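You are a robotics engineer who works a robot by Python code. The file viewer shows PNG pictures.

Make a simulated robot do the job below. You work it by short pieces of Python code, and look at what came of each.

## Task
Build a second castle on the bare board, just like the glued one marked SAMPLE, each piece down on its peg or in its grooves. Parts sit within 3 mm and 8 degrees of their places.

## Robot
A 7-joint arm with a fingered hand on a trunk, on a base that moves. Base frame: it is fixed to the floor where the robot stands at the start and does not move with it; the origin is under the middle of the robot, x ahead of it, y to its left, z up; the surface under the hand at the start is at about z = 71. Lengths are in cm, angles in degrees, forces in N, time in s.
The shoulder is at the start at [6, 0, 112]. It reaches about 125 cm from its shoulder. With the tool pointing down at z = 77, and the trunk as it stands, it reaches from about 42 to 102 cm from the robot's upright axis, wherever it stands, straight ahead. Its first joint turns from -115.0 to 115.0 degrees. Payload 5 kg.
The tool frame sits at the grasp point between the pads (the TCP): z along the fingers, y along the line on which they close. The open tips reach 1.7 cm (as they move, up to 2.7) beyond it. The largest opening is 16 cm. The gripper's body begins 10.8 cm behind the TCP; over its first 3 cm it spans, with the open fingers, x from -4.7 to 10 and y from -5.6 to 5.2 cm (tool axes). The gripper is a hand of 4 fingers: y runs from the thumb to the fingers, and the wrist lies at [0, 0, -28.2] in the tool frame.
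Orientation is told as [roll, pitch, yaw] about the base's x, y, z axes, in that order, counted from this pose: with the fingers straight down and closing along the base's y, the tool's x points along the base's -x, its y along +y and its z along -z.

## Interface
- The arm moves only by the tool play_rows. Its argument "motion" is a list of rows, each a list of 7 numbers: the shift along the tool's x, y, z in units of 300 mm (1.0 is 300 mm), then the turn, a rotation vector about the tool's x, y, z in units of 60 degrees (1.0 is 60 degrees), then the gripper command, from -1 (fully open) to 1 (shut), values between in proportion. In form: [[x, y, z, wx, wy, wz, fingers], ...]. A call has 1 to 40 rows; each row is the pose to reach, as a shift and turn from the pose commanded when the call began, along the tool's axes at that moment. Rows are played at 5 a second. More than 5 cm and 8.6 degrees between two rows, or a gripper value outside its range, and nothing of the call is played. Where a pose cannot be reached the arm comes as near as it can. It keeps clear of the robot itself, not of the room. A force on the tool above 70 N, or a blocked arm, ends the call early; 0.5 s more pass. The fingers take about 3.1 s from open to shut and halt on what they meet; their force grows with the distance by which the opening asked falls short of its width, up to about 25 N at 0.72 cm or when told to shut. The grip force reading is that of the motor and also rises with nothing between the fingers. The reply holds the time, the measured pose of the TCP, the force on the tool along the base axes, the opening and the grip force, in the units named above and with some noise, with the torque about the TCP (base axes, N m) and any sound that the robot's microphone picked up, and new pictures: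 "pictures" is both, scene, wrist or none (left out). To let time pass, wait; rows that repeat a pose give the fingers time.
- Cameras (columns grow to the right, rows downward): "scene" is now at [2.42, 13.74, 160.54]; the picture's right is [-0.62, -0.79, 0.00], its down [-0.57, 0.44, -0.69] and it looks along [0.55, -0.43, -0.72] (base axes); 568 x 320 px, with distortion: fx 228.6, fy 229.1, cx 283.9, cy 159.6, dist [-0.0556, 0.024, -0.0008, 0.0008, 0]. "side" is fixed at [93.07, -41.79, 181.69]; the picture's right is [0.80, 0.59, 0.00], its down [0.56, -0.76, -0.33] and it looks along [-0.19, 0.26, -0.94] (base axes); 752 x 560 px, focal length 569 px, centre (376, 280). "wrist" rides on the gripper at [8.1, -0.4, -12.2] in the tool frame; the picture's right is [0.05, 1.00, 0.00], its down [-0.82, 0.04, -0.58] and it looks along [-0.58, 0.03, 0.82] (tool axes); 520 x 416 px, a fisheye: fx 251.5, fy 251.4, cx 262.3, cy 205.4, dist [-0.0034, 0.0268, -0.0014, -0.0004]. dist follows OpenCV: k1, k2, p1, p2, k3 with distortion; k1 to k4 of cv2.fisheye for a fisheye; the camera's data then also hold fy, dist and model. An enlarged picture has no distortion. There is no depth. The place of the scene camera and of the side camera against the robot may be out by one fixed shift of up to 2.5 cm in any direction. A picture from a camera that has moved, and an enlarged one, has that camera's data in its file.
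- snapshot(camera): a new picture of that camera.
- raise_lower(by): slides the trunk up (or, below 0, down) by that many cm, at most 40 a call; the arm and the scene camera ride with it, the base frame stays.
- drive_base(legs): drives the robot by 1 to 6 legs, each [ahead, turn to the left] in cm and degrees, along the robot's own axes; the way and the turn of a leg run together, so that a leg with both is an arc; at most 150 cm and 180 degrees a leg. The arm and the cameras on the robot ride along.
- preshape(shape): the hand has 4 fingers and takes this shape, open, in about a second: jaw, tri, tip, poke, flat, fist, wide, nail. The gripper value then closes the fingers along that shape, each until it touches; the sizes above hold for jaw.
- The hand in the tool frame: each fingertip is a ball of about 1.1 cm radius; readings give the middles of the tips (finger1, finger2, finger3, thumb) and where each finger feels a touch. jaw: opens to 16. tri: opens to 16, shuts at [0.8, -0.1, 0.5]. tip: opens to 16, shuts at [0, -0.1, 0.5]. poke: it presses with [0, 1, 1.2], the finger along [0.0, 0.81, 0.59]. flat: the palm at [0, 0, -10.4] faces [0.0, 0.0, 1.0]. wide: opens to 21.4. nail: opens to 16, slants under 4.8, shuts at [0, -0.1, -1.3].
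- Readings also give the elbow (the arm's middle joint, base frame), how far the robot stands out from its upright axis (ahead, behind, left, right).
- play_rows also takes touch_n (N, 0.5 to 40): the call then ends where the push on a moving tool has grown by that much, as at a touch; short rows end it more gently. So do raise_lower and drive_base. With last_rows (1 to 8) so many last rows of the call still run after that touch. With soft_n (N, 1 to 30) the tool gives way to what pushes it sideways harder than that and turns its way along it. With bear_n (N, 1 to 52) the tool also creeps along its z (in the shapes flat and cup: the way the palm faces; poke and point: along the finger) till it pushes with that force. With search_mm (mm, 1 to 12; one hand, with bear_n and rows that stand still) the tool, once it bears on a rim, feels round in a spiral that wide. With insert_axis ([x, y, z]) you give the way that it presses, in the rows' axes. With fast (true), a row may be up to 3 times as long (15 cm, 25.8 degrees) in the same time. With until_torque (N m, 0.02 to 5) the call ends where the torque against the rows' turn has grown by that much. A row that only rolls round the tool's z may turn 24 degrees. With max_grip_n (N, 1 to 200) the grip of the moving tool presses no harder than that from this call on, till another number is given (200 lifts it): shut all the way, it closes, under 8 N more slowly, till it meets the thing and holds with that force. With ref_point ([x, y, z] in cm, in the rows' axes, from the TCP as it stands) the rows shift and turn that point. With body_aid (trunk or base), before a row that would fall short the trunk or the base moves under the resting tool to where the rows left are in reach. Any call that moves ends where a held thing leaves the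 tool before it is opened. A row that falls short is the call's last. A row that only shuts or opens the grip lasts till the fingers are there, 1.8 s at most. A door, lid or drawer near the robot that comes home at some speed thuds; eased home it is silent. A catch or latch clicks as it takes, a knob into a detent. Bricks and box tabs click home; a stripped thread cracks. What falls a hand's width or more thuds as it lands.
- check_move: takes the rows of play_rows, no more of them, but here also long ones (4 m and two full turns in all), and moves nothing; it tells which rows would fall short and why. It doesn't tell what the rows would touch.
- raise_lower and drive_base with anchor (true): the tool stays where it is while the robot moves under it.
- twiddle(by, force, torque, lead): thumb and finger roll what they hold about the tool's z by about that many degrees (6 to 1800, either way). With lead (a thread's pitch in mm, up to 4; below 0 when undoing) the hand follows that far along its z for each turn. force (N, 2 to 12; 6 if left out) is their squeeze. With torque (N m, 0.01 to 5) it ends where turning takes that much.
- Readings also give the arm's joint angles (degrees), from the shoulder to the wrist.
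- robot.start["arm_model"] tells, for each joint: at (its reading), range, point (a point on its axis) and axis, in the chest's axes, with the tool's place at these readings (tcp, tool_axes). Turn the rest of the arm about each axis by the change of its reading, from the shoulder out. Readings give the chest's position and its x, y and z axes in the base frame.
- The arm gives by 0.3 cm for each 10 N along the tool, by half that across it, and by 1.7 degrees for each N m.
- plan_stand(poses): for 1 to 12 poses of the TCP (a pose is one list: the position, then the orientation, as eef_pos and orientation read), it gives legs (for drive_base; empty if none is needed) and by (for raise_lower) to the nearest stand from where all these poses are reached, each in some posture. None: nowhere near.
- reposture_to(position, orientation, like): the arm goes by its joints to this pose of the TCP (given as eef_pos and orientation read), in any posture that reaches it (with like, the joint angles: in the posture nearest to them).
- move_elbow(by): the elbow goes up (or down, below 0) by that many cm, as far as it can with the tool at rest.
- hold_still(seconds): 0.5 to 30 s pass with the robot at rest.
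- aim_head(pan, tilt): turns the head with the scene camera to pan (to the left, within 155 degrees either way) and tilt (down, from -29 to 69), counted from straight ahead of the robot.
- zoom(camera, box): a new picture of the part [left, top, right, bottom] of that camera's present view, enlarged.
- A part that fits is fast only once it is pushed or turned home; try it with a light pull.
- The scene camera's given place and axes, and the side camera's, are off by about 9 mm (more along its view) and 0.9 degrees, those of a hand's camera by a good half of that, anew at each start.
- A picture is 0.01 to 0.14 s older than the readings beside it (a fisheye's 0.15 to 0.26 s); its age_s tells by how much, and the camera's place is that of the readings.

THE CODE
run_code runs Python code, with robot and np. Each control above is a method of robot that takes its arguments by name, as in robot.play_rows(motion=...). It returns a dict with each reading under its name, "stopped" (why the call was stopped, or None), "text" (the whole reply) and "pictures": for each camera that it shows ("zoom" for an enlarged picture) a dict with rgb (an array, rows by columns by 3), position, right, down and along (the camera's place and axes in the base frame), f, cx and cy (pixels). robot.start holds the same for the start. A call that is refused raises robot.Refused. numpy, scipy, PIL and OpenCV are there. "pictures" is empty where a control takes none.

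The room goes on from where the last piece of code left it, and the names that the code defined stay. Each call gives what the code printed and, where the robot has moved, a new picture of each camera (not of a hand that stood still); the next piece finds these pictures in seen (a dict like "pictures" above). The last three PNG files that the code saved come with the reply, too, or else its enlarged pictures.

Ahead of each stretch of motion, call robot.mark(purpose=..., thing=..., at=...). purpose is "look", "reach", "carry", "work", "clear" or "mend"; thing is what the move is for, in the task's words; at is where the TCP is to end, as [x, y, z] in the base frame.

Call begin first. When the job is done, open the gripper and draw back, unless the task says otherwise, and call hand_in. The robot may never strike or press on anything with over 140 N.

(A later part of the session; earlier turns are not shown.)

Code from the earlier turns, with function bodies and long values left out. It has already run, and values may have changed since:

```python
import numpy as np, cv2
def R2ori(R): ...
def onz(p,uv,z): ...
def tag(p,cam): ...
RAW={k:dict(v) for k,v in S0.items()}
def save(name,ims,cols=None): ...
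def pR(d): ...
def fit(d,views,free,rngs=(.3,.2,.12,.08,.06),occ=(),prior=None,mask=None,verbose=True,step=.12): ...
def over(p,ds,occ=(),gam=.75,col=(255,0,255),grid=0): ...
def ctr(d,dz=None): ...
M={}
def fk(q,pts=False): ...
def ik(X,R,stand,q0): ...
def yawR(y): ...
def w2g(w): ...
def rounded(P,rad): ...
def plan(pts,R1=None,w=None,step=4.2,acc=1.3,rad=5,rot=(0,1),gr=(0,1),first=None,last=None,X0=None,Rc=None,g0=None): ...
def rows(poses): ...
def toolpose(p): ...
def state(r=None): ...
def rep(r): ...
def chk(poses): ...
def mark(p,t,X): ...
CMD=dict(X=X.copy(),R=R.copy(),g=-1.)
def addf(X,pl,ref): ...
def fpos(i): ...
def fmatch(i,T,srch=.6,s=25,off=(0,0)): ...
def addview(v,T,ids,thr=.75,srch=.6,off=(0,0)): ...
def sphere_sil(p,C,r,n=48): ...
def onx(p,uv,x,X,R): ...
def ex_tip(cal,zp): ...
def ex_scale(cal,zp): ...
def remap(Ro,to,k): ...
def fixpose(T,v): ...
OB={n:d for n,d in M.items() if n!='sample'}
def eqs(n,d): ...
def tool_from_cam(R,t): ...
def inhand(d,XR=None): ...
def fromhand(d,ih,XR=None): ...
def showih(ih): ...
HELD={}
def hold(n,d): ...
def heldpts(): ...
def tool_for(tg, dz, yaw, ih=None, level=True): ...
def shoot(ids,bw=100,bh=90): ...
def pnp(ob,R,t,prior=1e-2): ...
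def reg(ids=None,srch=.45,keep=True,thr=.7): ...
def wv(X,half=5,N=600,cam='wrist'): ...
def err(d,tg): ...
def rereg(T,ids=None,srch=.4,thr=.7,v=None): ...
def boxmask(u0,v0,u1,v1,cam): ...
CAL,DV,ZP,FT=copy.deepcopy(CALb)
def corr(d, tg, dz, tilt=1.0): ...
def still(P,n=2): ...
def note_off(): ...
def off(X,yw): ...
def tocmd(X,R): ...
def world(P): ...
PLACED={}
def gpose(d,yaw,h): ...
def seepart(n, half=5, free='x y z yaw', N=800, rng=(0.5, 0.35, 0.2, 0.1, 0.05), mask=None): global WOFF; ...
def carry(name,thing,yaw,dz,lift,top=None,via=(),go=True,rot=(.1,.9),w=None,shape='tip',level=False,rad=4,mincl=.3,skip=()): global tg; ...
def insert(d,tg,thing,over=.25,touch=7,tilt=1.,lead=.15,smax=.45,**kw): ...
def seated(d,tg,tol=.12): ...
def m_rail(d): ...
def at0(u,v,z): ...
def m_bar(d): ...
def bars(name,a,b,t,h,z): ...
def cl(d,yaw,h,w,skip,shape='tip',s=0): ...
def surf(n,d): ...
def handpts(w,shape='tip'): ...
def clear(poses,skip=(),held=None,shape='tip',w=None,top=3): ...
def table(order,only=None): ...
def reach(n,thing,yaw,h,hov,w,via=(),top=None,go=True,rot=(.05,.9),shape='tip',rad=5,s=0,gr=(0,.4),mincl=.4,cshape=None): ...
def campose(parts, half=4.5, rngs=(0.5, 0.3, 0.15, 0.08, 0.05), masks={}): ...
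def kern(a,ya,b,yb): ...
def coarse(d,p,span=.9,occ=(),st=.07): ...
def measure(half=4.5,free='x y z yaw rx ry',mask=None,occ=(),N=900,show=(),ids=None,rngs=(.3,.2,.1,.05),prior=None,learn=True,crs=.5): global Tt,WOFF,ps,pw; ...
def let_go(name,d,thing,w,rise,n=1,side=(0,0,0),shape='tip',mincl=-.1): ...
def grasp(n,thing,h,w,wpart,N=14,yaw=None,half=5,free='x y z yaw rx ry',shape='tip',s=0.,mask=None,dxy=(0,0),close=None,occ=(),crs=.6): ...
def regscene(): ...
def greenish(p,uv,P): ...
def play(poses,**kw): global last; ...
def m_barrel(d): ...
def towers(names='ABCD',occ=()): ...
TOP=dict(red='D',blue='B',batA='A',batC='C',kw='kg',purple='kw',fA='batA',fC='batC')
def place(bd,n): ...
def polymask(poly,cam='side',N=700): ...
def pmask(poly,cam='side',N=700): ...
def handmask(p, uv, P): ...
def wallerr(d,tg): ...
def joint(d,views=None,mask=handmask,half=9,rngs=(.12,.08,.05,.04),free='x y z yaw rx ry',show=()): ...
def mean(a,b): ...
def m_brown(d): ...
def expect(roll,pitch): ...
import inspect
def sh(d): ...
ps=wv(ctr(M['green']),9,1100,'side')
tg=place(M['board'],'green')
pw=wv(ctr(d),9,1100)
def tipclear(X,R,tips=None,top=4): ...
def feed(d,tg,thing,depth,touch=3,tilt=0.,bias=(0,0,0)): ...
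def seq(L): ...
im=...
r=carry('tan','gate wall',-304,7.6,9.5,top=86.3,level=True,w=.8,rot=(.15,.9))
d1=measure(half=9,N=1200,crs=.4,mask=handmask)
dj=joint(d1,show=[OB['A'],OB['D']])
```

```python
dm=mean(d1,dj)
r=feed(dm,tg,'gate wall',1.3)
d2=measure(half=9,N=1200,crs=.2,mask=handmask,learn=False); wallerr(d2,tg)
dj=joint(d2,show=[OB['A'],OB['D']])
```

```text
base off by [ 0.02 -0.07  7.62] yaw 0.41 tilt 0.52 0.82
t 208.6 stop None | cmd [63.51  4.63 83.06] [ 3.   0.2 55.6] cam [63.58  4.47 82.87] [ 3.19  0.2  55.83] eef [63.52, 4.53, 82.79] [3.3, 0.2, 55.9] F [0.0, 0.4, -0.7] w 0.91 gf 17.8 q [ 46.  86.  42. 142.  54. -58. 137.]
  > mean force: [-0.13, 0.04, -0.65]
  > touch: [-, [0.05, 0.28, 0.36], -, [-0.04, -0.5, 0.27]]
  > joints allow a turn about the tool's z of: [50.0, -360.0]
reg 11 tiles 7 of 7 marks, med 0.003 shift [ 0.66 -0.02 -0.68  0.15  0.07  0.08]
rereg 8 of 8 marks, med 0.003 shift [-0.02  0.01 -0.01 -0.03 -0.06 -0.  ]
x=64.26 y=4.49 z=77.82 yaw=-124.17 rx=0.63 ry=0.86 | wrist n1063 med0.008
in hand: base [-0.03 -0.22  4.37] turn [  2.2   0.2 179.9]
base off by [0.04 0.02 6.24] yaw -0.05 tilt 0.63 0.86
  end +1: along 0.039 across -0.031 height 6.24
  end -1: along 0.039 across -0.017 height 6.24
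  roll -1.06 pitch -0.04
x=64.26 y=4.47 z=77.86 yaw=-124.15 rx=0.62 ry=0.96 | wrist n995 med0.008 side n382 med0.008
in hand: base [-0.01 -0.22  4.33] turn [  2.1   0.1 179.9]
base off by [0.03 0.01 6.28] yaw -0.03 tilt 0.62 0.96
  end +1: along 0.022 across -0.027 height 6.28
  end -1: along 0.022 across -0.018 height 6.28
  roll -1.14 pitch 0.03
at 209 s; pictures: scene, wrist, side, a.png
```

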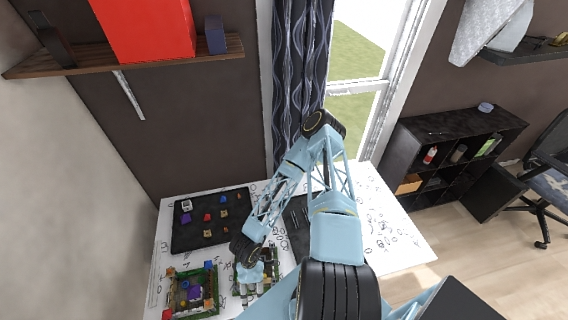

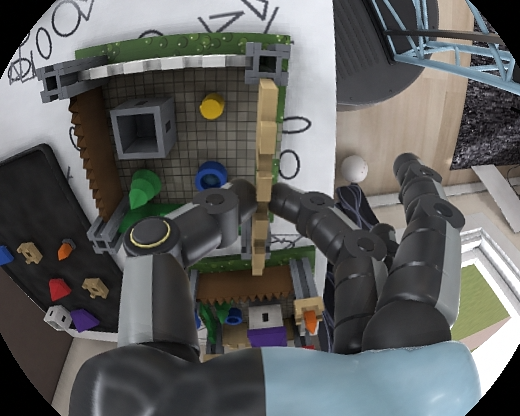

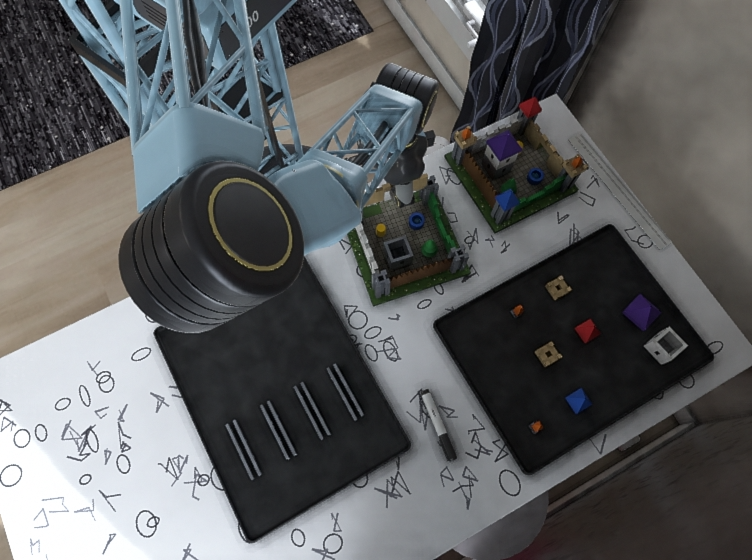

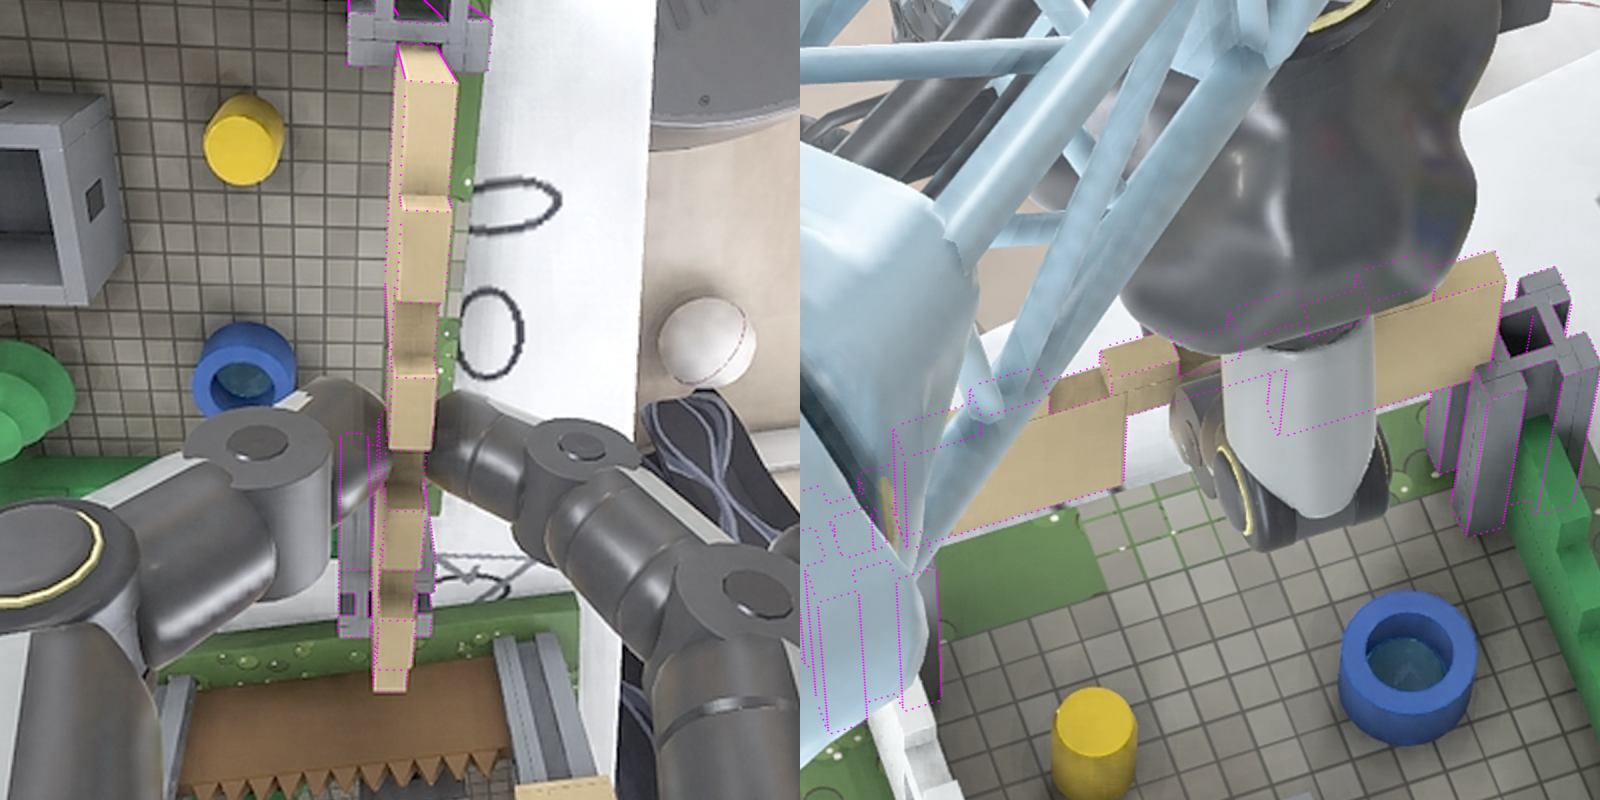

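```python
dm=mean(d2,dj); v=pR(tg)@[0,.04,0]; tg2=dict(tg,x=tg['x']+v[0],y=tg['y']+v[1])
r=insert(dm,tg2,'gate wall',lead=.3,over=.2,touch=6,smax=.5,tilt=0)
d4=measure(half=9,N=1200,crs=.2,mask=handmask,learn=False); wallerr(d4,tg)
d0=dict(d4,x=tg['x'],y=tg['y'],z=tg['z'],rx=0,ry=0); oc=[OB['A'],OB['D']]
e2=fit(d0,[pw,ps],'x y z yaw rx ry',rngs=(.12,.08,.05,.04),step=.06,mask=handmask,occ=oc); wallerr(e2,tg); seated(e2,tg)
save('a',[cv2.resize(over(p,[e2],occ=oc,gam=.6),(900,900),interpolation=cv2.INTER_AREA) for p in (pw,ps)])
```

```text
base off by [ 0.07 -0.01  6.26] yaw -0.04 tilt 0.62 0.91
t 212.9 stop stopped in row 18: the force on the tool changed by as much as was asked; the commanded pose now lies on the row's line, as far along as the tool got | cmd [63.44  4.64 76.84] [ 3.   0.2 55.7] cam [63.37  4.69 76.69] [ 3.22  0.19 55.97] eef [63.42, 4.67, 76.54] [3.3, 0.2, 55.9] F [-0.4, 0.5, 1.1] w 0.87 gf 17.9 q [ 46.  93.  38. 137.  48. -57. 137.]
  > touch: [-, [0.0, 0.35, 0.41], -, [-0.01, -0.47, 0.32]]
  > joints allow a turn about the tool's z of: [50.0, -360.0]
  > stopped in row 18: the force on the tool changed by as much as was asked; the commanded pose now lies on the row's line, as far along as the tool got
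reg 15 tiles 4 of 4 marks, med 0.001 shift [ 0.81 -0.14 -0.8   0.12  0.16 -0.04]
rereg 6 of 6 marks, med 0.004 shift [-0.09  0.02  0.02 -0.08 -0.23 -0.03]
x=64.15 y=4.52 z=71.61 yaw=-124.09 rx=0.31 ry=0.58 | wrist n884 med0.009
in hand: base [ 0.02 -0.25  4.32] turn [   2.5    0.  -180. ]
base off by [-0.05  0.03  0.02] yaw 0.03 tilt 0.31 0.58
  end +1: along -0.004 across 0.059 height 0.01
  end -1: along -0.004 across 0.053 height 0.03
  roll -0.66 pitch 0.07
x=64.15 y=4.51 z=71.63 yaw=-124.08 rx=0.25 ry=0.68 | wrist n715 med0.008 side n217 med0.004
  end +1: along -0.025 across 0.062 height 0.02
  end -1: along -0.025 across 0.052 height 0.07
  roll -0.70 pitch 0.17
seated
at 213 s; pictures: scene, wrist, side, a.png
```

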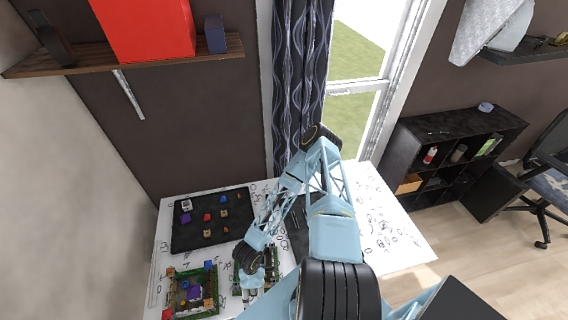

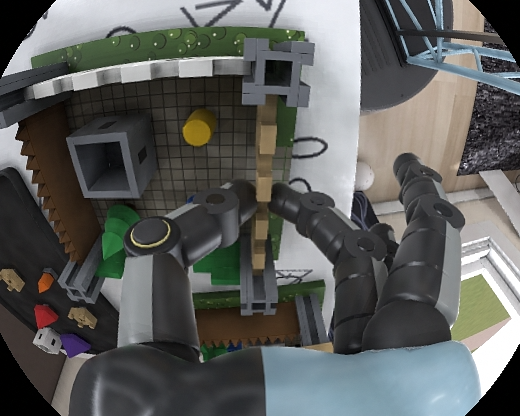

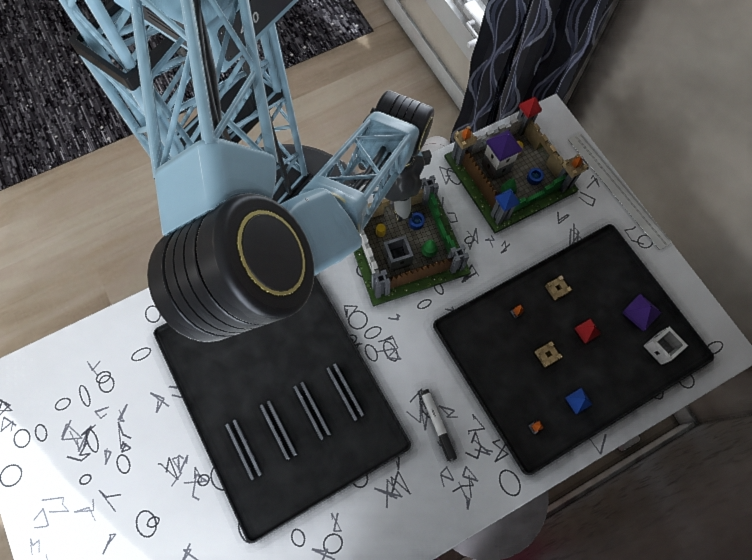

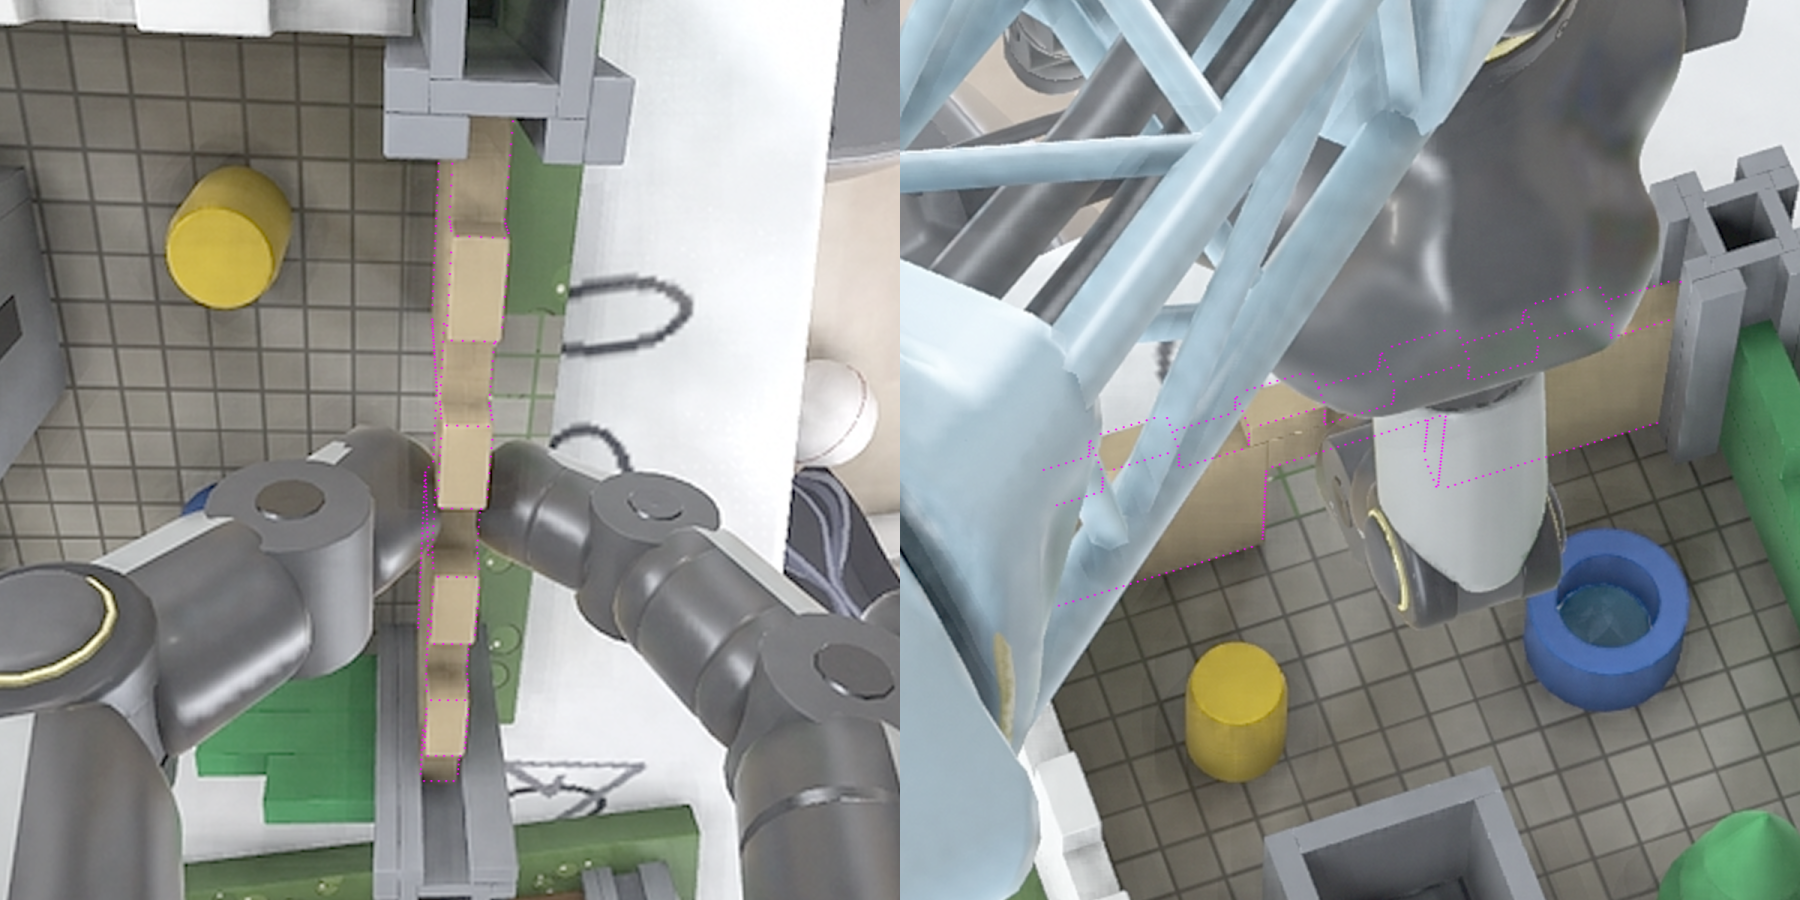

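```python
r=let_go('tan',dict(e2,z=ZP['board'],rx=0,ry=0,zc=0),'gate wall',2.4,6.0)
reach('kw','white keep storey',-195.6,2.6,4.2,6.6,via=[CMD['X']+[1.5,0,2.0]],top=84,go=False)
for y in (-195.6,-15.6):
    G,R=gpose(M['kw'],y,2.6); print(y,tocmd(G,R))
print(last['text'][-700:])
```

```text
clear [('tan', 0.79), ('barrel', 2.83), ('well', 2.96)] every row is in reach
t 215.1 stop None | cmd [63.44  4.64 82.84] [ 3.   0.2 55.7] cam [63.34  4.58 82.62] [ 3.17  0.13 55.79] eef [63.32, 4.6, 82.64] [3.3, 0.2, 55.9] F [-0.3, 0.2, 0.6] w 2.38 gf 0.1 q [ 47.  87.  42. 142.  54. -58. 138.]
  > joints allow a turn about the tool's z of: [50.0, -360.0]
23 every row is in reach [('kw', 2.46), ('red', 5.56), ('tray', 6.37)] at grasp [('rimF2_2', 1.93), ('rimF2_3', 1.95), ('tray', 2.17)]
NOT PLAYED
-195.6 [122.5   11.6   75.79]
-15.6 [122.64  11.89  75.59]
t: 215.1
eef_pos: [63.32, 4.6, 82.64]
orientation: [3.3, 0.2, 55.9]
force: [-0.3, 0.2, 0.6]
moment: [-0.04, -0.04, 0.01]
width: 2.38
grasp_force: 0.1
shape: tip
fingertips: [[2.93, 12.17, -1.23], [-0.04, 2.28, 0.59], [-2.99, 12.4, -1.52], [0.05, -2.33, 0.44]]
joint angles: [46.6, 86.7, 42.3, 142.2, 53.5, -57.8, 137.6]
elbow: [71.4, -34.65, 136.06]
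joints allow a turn about the tool's z of: [50.0, -360.0]
trunk travel left (down, up): [-71.9, 27.1]
robot x, y, heading: [28.79, 0.06, 0.3]
stands out: [51.6, 31.0, 35.0, 43.6]
chest position: [28.81, -0.02, 136.34]
chest axes: [[1.0, -0.0005, 0.0001], [0.0005, 1.0, 0.0001], [-0.0001, -0.0001, 1.0]]
head pan, tilt: [-38.0, 46.0]
at 215 s; pictures: scene, wrist, side
```

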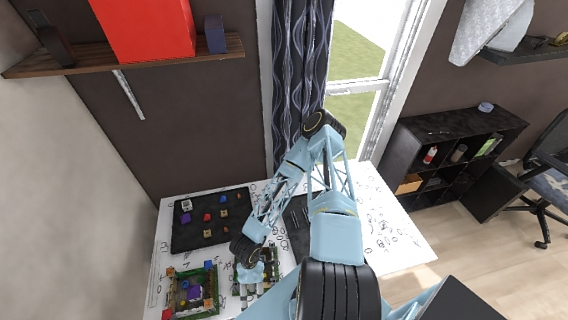

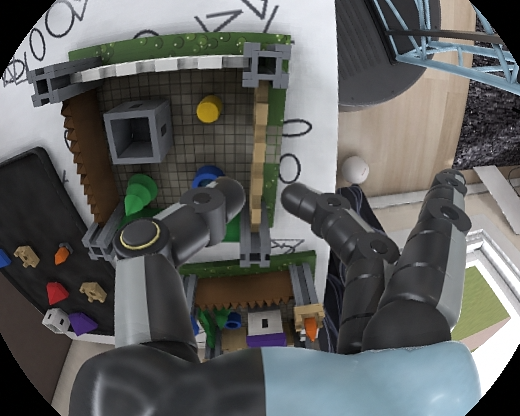

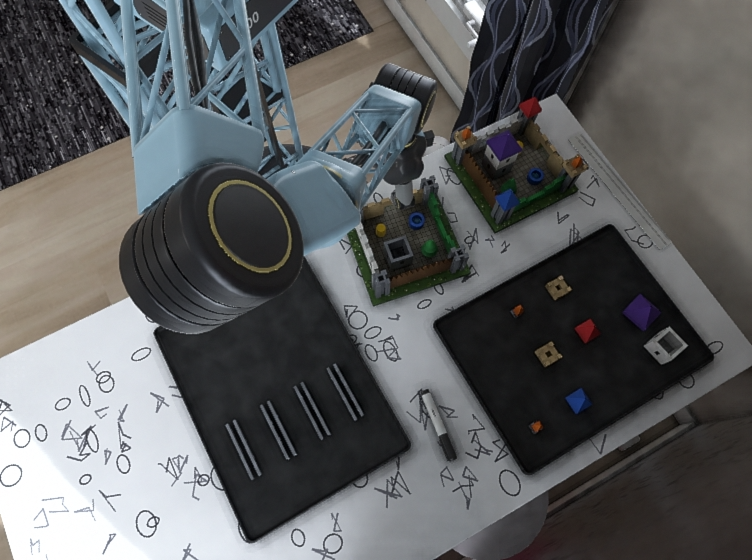

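```python
G,R=gpose(M['kw'],-195.6,2.6); H=tocmd(G+[0,0,4.2],R)
P=still(plan([CMD['X']+[1.5,0,2.0],[H[0],H[1],84],H],R,w=6.6,gr=(0,.4),rot=(.05,.9),rad=5),2)
W=world(P); print(np.array([np.r_[p[0],R2ori(p[1])[2]] for p in W]).round(1)); print(clear(W,top=10))
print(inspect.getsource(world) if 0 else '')
```

```text
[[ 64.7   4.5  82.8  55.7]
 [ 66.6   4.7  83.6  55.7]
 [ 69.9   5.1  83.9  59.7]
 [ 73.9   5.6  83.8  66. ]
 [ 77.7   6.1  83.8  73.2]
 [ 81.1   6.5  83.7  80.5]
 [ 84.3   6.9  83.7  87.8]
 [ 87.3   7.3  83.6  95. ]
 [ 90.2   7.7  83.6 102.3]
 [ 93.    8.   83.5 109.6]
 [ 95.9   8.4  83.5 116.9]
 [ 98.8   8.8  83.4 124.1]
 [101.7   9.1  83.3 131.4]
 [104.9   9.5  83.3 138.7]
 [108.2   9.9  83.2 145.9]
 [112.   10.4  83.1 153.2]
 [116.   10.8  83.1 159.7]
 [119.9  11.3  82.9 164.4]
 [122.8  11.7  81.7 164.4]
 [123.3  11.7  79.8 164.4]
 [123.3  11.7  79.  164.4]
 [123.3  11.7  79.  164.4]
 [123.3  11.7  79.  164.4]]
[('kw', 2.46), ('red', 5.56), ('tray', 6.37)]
at 215 s; pictures: none, as the robot has not moved
```

```python
p=tag(dict(seen['side']),'side') if 'side' in seen else RAW['side']
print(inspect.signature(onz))
a=onz(p,np.array([[751,373.],[350,559.]]),70.39) if True else None
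print(a)
a=np.array(a); u=(a[0]-a[1])[:2]; u/=np.linalg.norm(u); nrm=np.array([u[1],-u[0]])
cam=G+R@[10.8,-.4,-12.8]; print('camera front',cam,'to far edge',(a[0][:2]-cam[:2])@nrm)
```

```text
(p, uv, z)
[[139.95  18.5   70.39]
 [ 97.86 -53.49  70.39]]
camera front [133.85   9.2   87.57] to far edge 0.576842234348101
at 215 s; pictures: none, as the robot has not moved
```

```python
z1=robot.zoom(camera='scene',box=[140,100,460,280])['pictures']['zoom']
z2=robot.zoom(camera='side',box=[400,300,752,560])['pictures']['zoom']
from PIL import Image
g=lambda a:(255*(a/255.)**.55).astype(np.uint8)
print(z1['rgb'].shape,z2['rgb'].shape)
Image.fromarray(cv2.resize(g(z1['rgb']),None,fx=2,fy=2,interpolation=cv2.INTER_CUBIC)).save('a.png'); Image.fromarray(cv2.resize(g(z2['rgb']),None,fx=1.5,fy=1.5,interpolation=cv2.INTER_CUBIC)).save('b.png')
```

```text
(319, 568, 3) (560, 752, 3)
at 215 s; pictures: a.png, b.png
```

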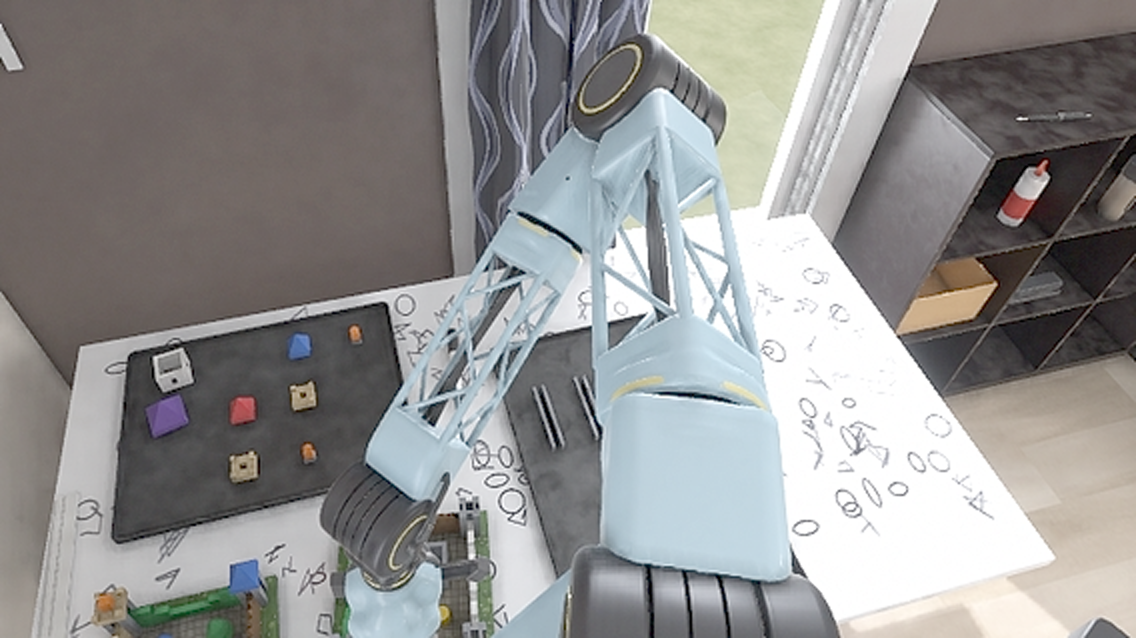

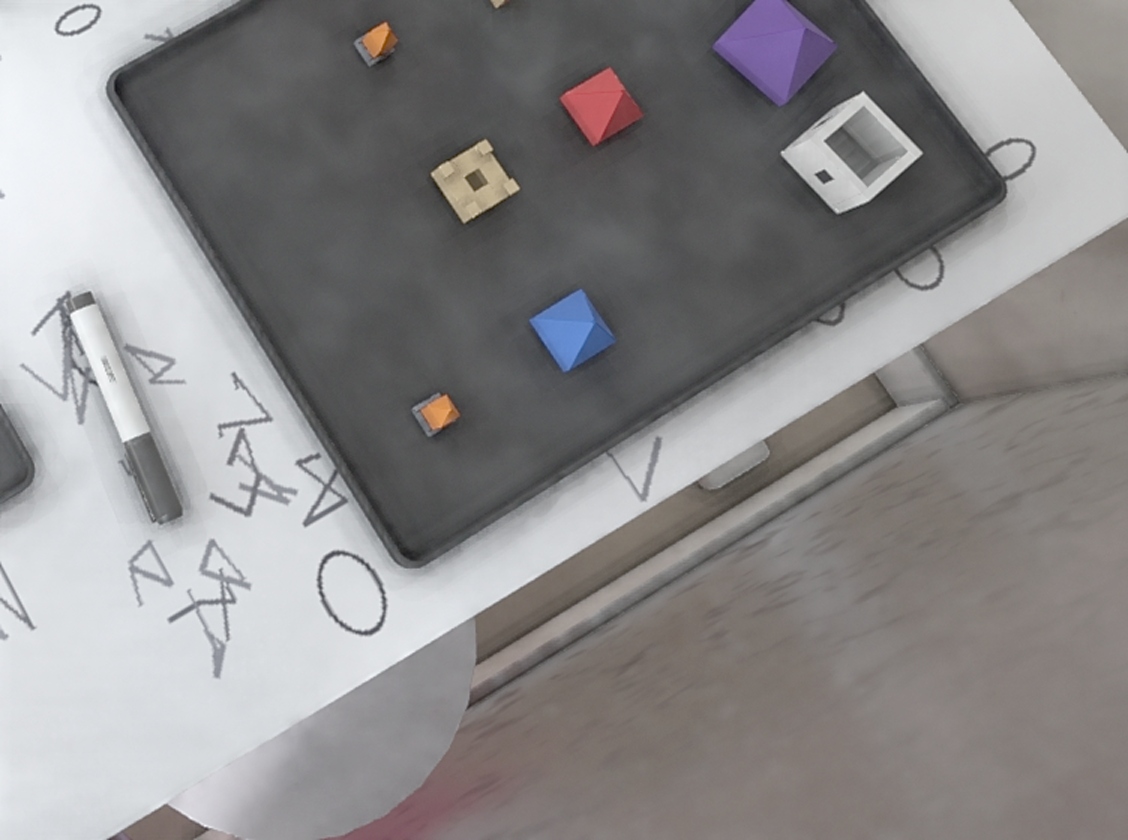

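```python
print(onz(p,np.array([[400+700/1128*352,300+545/840*260]]),0), (onz(p,np.array([[400+700/1128*352,300+545/840*260]]),0)[0][:2]-a[0][:2])@nrm)
r=reach('kw','white keep storey',-195.6,2.6,4.2,6.6,via=[CMD['X']+[1.5,0,2.0]],top=84)
im,e=seepart('kw',half=5,free='x y z yaw',N=900,mask=handmask)
towers('ABCD',occ=[OB[k] for k in ['white','brown','green','tan']])
save('a',[im])
```

```text
[[149.92   6.05   0.  ]] 14.887412495917477
23 every row is in reach [('kw', 2.46), ('red', 5.56), ('tray', 6.37)] at grasp [('rimF2_2', 1.93), ('rimF2_3', 1.95), ('tray', 2.17)]
t 219.8 stop None | cmd [122.49  11.6   79.99] [  0.    0.  164.4] cam [122.54  11.94  79.54] [ -0.18  -0.19 164.68] eef [122.39, 11.83, 79.42] [-0.1, -0.2, 164.7] F [-0.3, 0.5, 1.2] w 6.52 gf 0.1 q [ 10. 100.  61.  41. 107. -64. -46.]
  > mean force: [0.06, 0.37, -0.28]
  > joints allow a turn about the tool's z of: [220.0, -120.0]
x=123.35 y=11.62 z=71.85 yaw=-15.53 | wrist n496 med0.005
shift [ 0.01  0.2  -0.13] yaw -0.03
offset [ 0.86  0.32 -1.15] turn [0.22 0.14 0.28]
A x=68.64 y=11.18 yaw=55.24 | side n924 med0.011
   in board axes [-0.03  0.04] yaw -0.73
B x=81.96 y=2.17 yaw=56.72 | side n1081 med0.010
   in board axes [0.03 0.03] yaw 0.75
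C x=72.96 y=-11.16 yaw=55.68 | side n1210 med0.007
   in board axes [ 0.03 -0.03] yaw -0.30
D x=59.63 y=-2.14 yaw=-34.02 | side n1117 med0.008
   in board axes [-0.03 -0.01] yaw 0.01
at 220 s; pictures: scene, wrist, side, a.png
```

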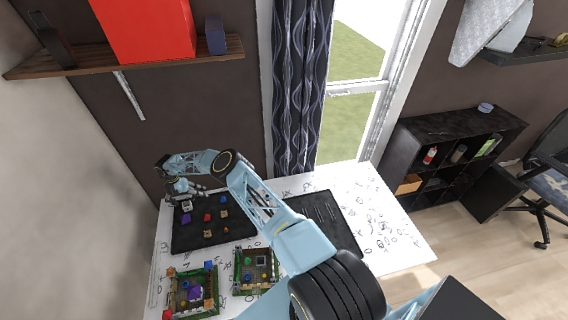

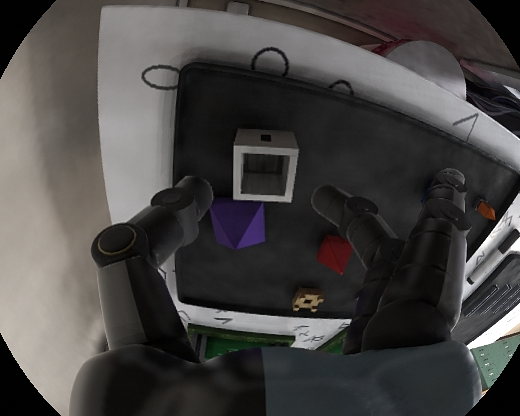

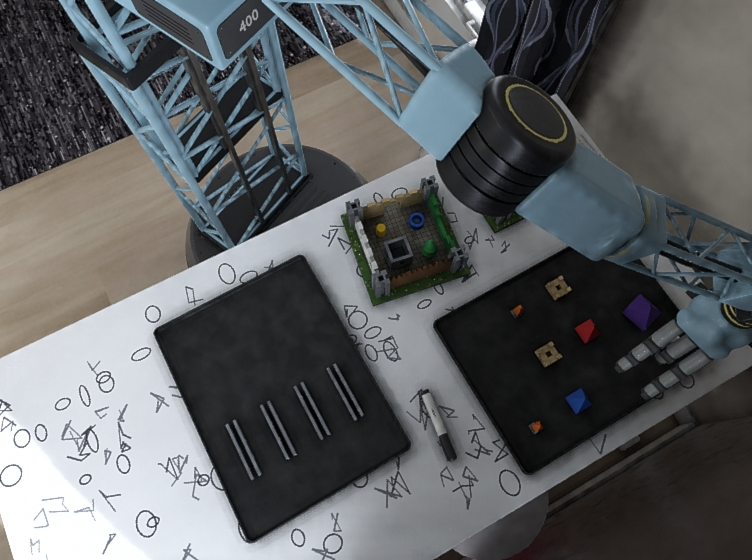

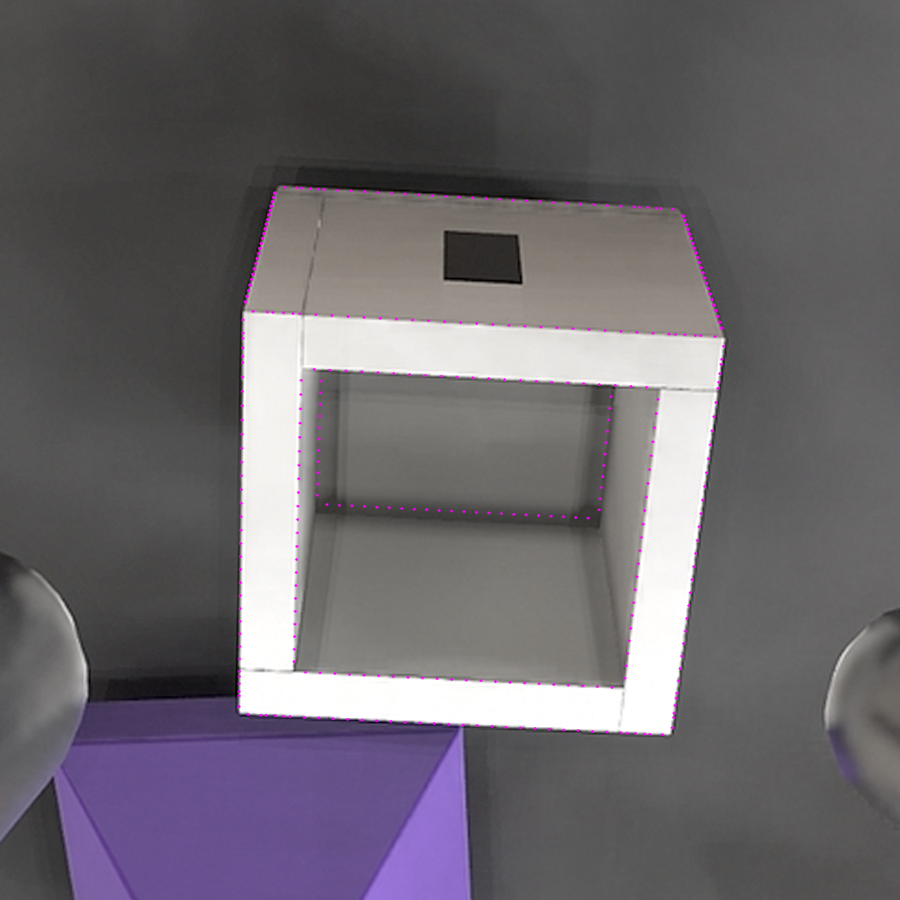

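```python
OB['tan']=PLACED['tan']
table([('kw','kw',[('tip',0,2.6,5.8)]),('bat1','batC',[('tip',0,.7,4.5)]),('red','red',[('tip',0,.6,4.5)]),('blue','blue',[('tip',0,.6,4.5)]),('purple','purple',[('tip',0,.6,6.3)]),
 ('bat2','batA',[('tip',0,.7,4.5)]),('f2','fA',[('tip',0,1.35,2.3)]),('f1','fC',[('tip',0,1.35,2.3)])])
print(chk([(CMD['X']-[0,0,4.3],CMD['R'],0)]))
```

```text
kw tip 0 PICK  -195:rimF2_2 1.9 | -105:purple 0.3 | -15:rimF3_1 2.2 | 74:purple 0.2
       kw PLACE -213:white 0.7 | -123:brown 0.8 | -33:B 0.1 | 56:D 0.2
bat1 tip 0 PICK  -203:rimF1_2 2.4 | -113:blue 0.2 | -23:red 0.2 | 66:f2 1.2
       batC PLACE -214:C 0.9 | -124:C 0.9 | -34:brown 0.9 | 55:C 0.9
red tip 0 PICK  -203:- 9.0 | -113:rimF2_3 2.5 | -23:purple -2.1 | 66:bat2 0.2
       red PLACE -214:D 0.9 | -124:P_kw -0.7 | -34:D 0.9 | 55:D 0.9
blue tip 0 PICK  -203:f1 1.2 | -113:rimF2_1 1.0 | -23:rimF2_2 1.5 | 66:rimF2_1 1.1
       blue PLACE -213:P_kw -0.7 | -123:B 0.9 | -33:brown 0.8 | 56:B 0.9
purple tip 0 PICK  -189:rimF3_1 0.8 | -99:rimF3_0 -0.2 | -9:rimF3_1 0.7 | 80:bat2 2.9
       purple PLACE -214:P_kw 0.9 | -124:P_kw 0.9 | -34:P_blue 0.2 | 55:P_red 0.2
bat2 tip 0 PICK  -203:f2 1.2 | -113:rimF0_2 1.1 | -23:rimF0_0 1.6 | 66:rimF0_2 1.0
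       batA PLACE -214:A 0.9 | -124:A 0.9 | -34:S_purple 0.4 | 55:A 0.9
f2 tip 0 PICK  -203:rimF0_4 1.6 | -113:rimF0_3 2.2 | -23:rimF0_1 1.8 | 66:P_blue 0.0
       fA PLACE -214:P_batA 0.2 | -124:P_batA 0.2 | -34:P_batA 0.2 | 55:P_batA 0.1
f1 tip 0 PICK  -203:rimF1_3 2.3 | -113:rimF2_0 2.3 | -23:rimF2_1 1.9 | 66:rimF1_1 1.9
       fC PLACE -214:P_batC 0.2 | -124:P_batC 0.2 | -34:P_batC 0.2 | 55:P_batC 0.2
every row is in reach
at 220 s; pictures: scene, wrist, side
```

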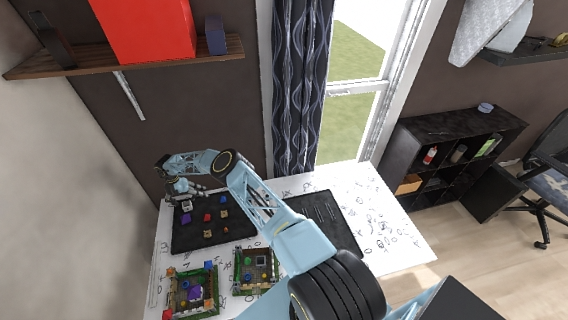

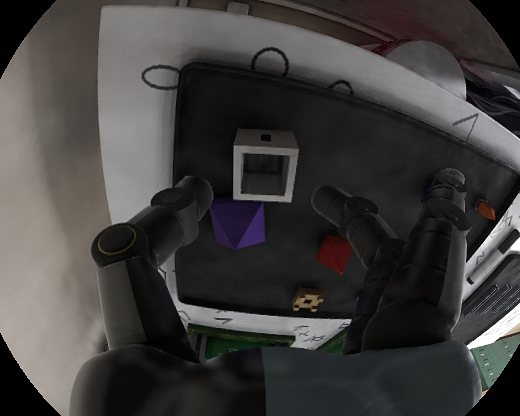

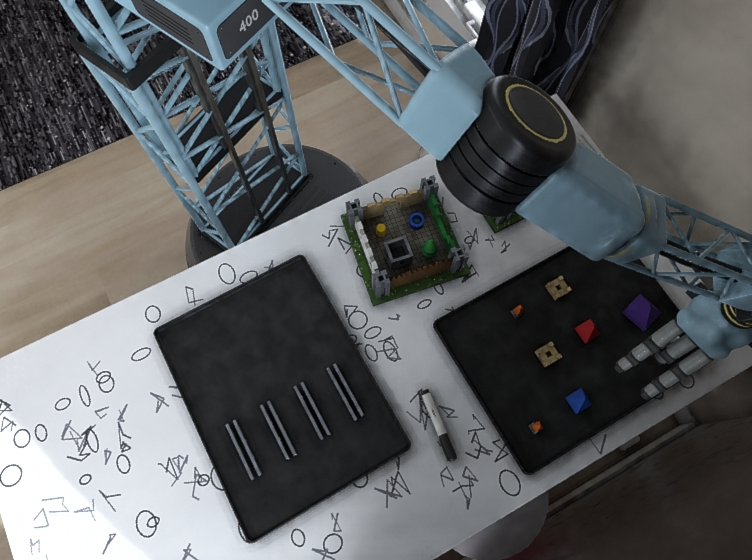

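```python
im=grasp('kw','white keep storey',2.6,6.0,4.62,N=16,half=5,mask=handmask,crs=.4)
save('a',[im])
HELD['d'].update(peg=.8,pegw=3.4)
print(sh(OB['kg']), TOP)
carry('kw','white keep storey',-214,1.7,5,top=85.5,level=True,go=False,w=4.62,rot=(.1,.9))
```

```text
way down [('kw', 0.68), ('rimF2_2', 1.95), ('rimF2_3', 1.97)]
t 222.7 stop None | cmd [122.48  11.4   75.92] [  0.    0.  164.2] cam [122.5   11.68  75.4 ] [ -0.24  -0.21 164.59] eef [122.41, 11.68, 75.31] [-0.1, -0.2, 164.7] F [0.7, 0.0, -0.6] w 4.12 gf 15.6 q [  8. 103.  62.  34. 107. -63. -49.]
  > mean force: [-0.2, -0.1, 0.27]
  > touch: [-, [-0.01, 2.39, 0.56], -, [-0.04, -2.25, 0.49]]
  > joints allow a turn about the tool's z of: [220.0, -120.0]
[[2.98, 11.26, -0.54], [-0.01, 3.06, 0.6], [-2.97, 11.11, -0.55], [0.0, -3.2, 0.4]]
x=123.27 y=11.64 z=71.78 yaw=-15.48 rx=0.43 ry=-0.06 | wrist n493 med0.004
in hand: base [-0.04  0.09  2.98] turn [  0.2  -0.1 179.9]
{'m_': 'm_keep', 'x': 71.482, 'y': -3.296, 'z': 71.584, 'yaw': 56.044, 'w': 4.614, 'hole': 3.479, 'h': 4.2, 'rx': 0, 'ry': 0, 'zc': 0} {'red': 'D', 'blue': 'B', 'batA': 'A', 'batC': 'C', 'kw': 'kg', 'purple': 'kw', 'fA': 'batA', 'fC': 'batC'}
20 every row is in reach [('kg', 0.91), ('B', 1.07), ('red', 1.52), ('purple', 2.46)] | seated [('white', 0.72), ('tree', 1.2), ('kg', 1.79)]
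NOT PLAYED
at 223 s; pictures: scene, wrist, side, a.png
```

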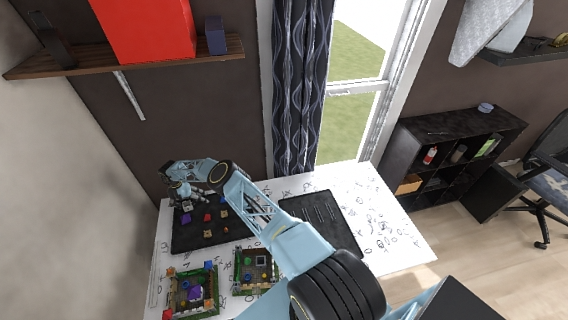

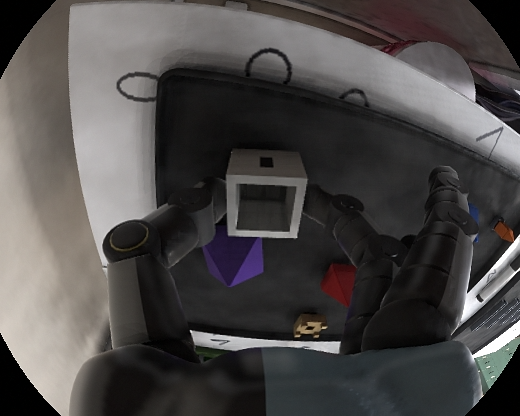

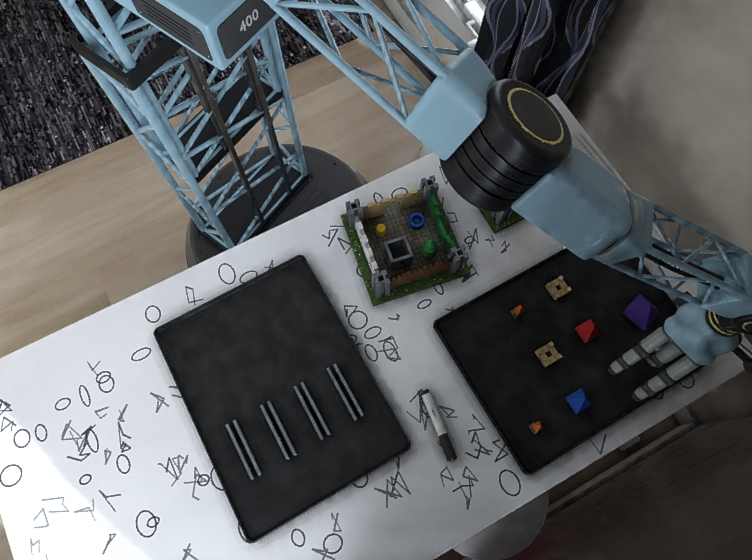

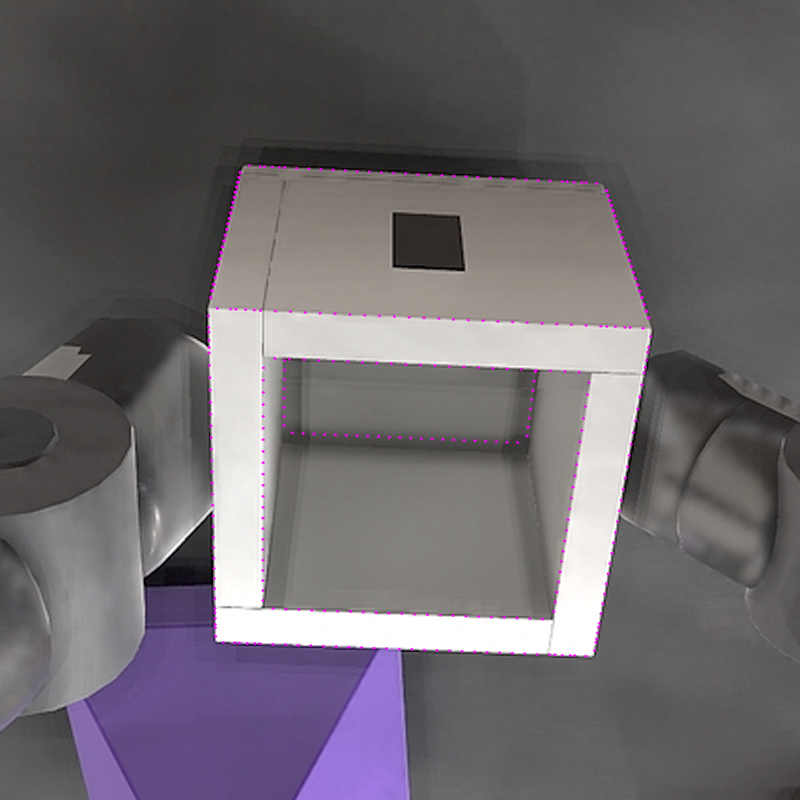

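```python
r=carry('kw','white keep storey',-214,1.4,8,top=86.8,level=True,w=4.62,rot=(.1,.9),rad=3.5)
if r:
    d1=measure(half=5.5,N=1000,crs=.4,mask=handmask,show=[OB['kg']])
    dj=joint(d1,show=[OB['kg']])
```

```text
21 every row is in reach [('kg', 0.61), ('white', 2.22), ('tree', 2.4), ('C', 2.61)] | seated [('white', 0.72), ('tree', 1.2), ('kg', 1.79)]
t 227.0 stop None | cmd [70.84 -3.26 81.02] [  0.2  -0.1 146.1] cam [70.85 -3.32 80.76] [  0.16  -0.28 146.31] eef [70.69, -3.31, 80.74] [0.1, -0.4, 146.3] F [0.3, -0.2, -1.5] w 4.14 gf 15.4 q [ 51.  82.  40. 134.  57. -50.  35.]
  > mean force: [0.0, -0.25, -0.6]
  > touch: [-, [-0.03, 2.37, 0.59], -, [-0.04, -2.18, 0.45]]
  > joints allow a turn about the tool's z of: [130.0, -360.0]
reg 14 tiles 11 of 11 marks, med 0.007 shift [ 0.77  0.08 -0.67 -0.03  0.07 -0.01]
rereg 12 of 12 marks, med 0.006 shift [ 0.01 -0.01 -0.    0.03  0.02  0.  ]
offset [ 0.76  0.01 -0.92] turn [0.09 0.18 0.19]
x=71.53 y=-3.32 z=77.09 yaw=-33.81 rx=0.21 ry=0.01 | wrist n980 med0.004
in hand: base [-0.01  0.08  3.01] turn [  0.4  -0.2 179.9]
base off by [ 0.04 -0.02  1.31] yaw 0.14 tilt 0.21 0.01
x=71.53 y=-3.32 z=77.09 yaw=-33.79 rx=0.22 ry=0.08 | wrist n967 med0.004 side n265 med0.009
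in hand: base [-0.01  0.08  3.01] turn [  0.4  -0.2 179.9]
base off by [ 0.04 -0.02  1.31] yaw 0.17 tilt 0.22 0.08
at 227 s; pictures: scene, wrist, side, a.png
```

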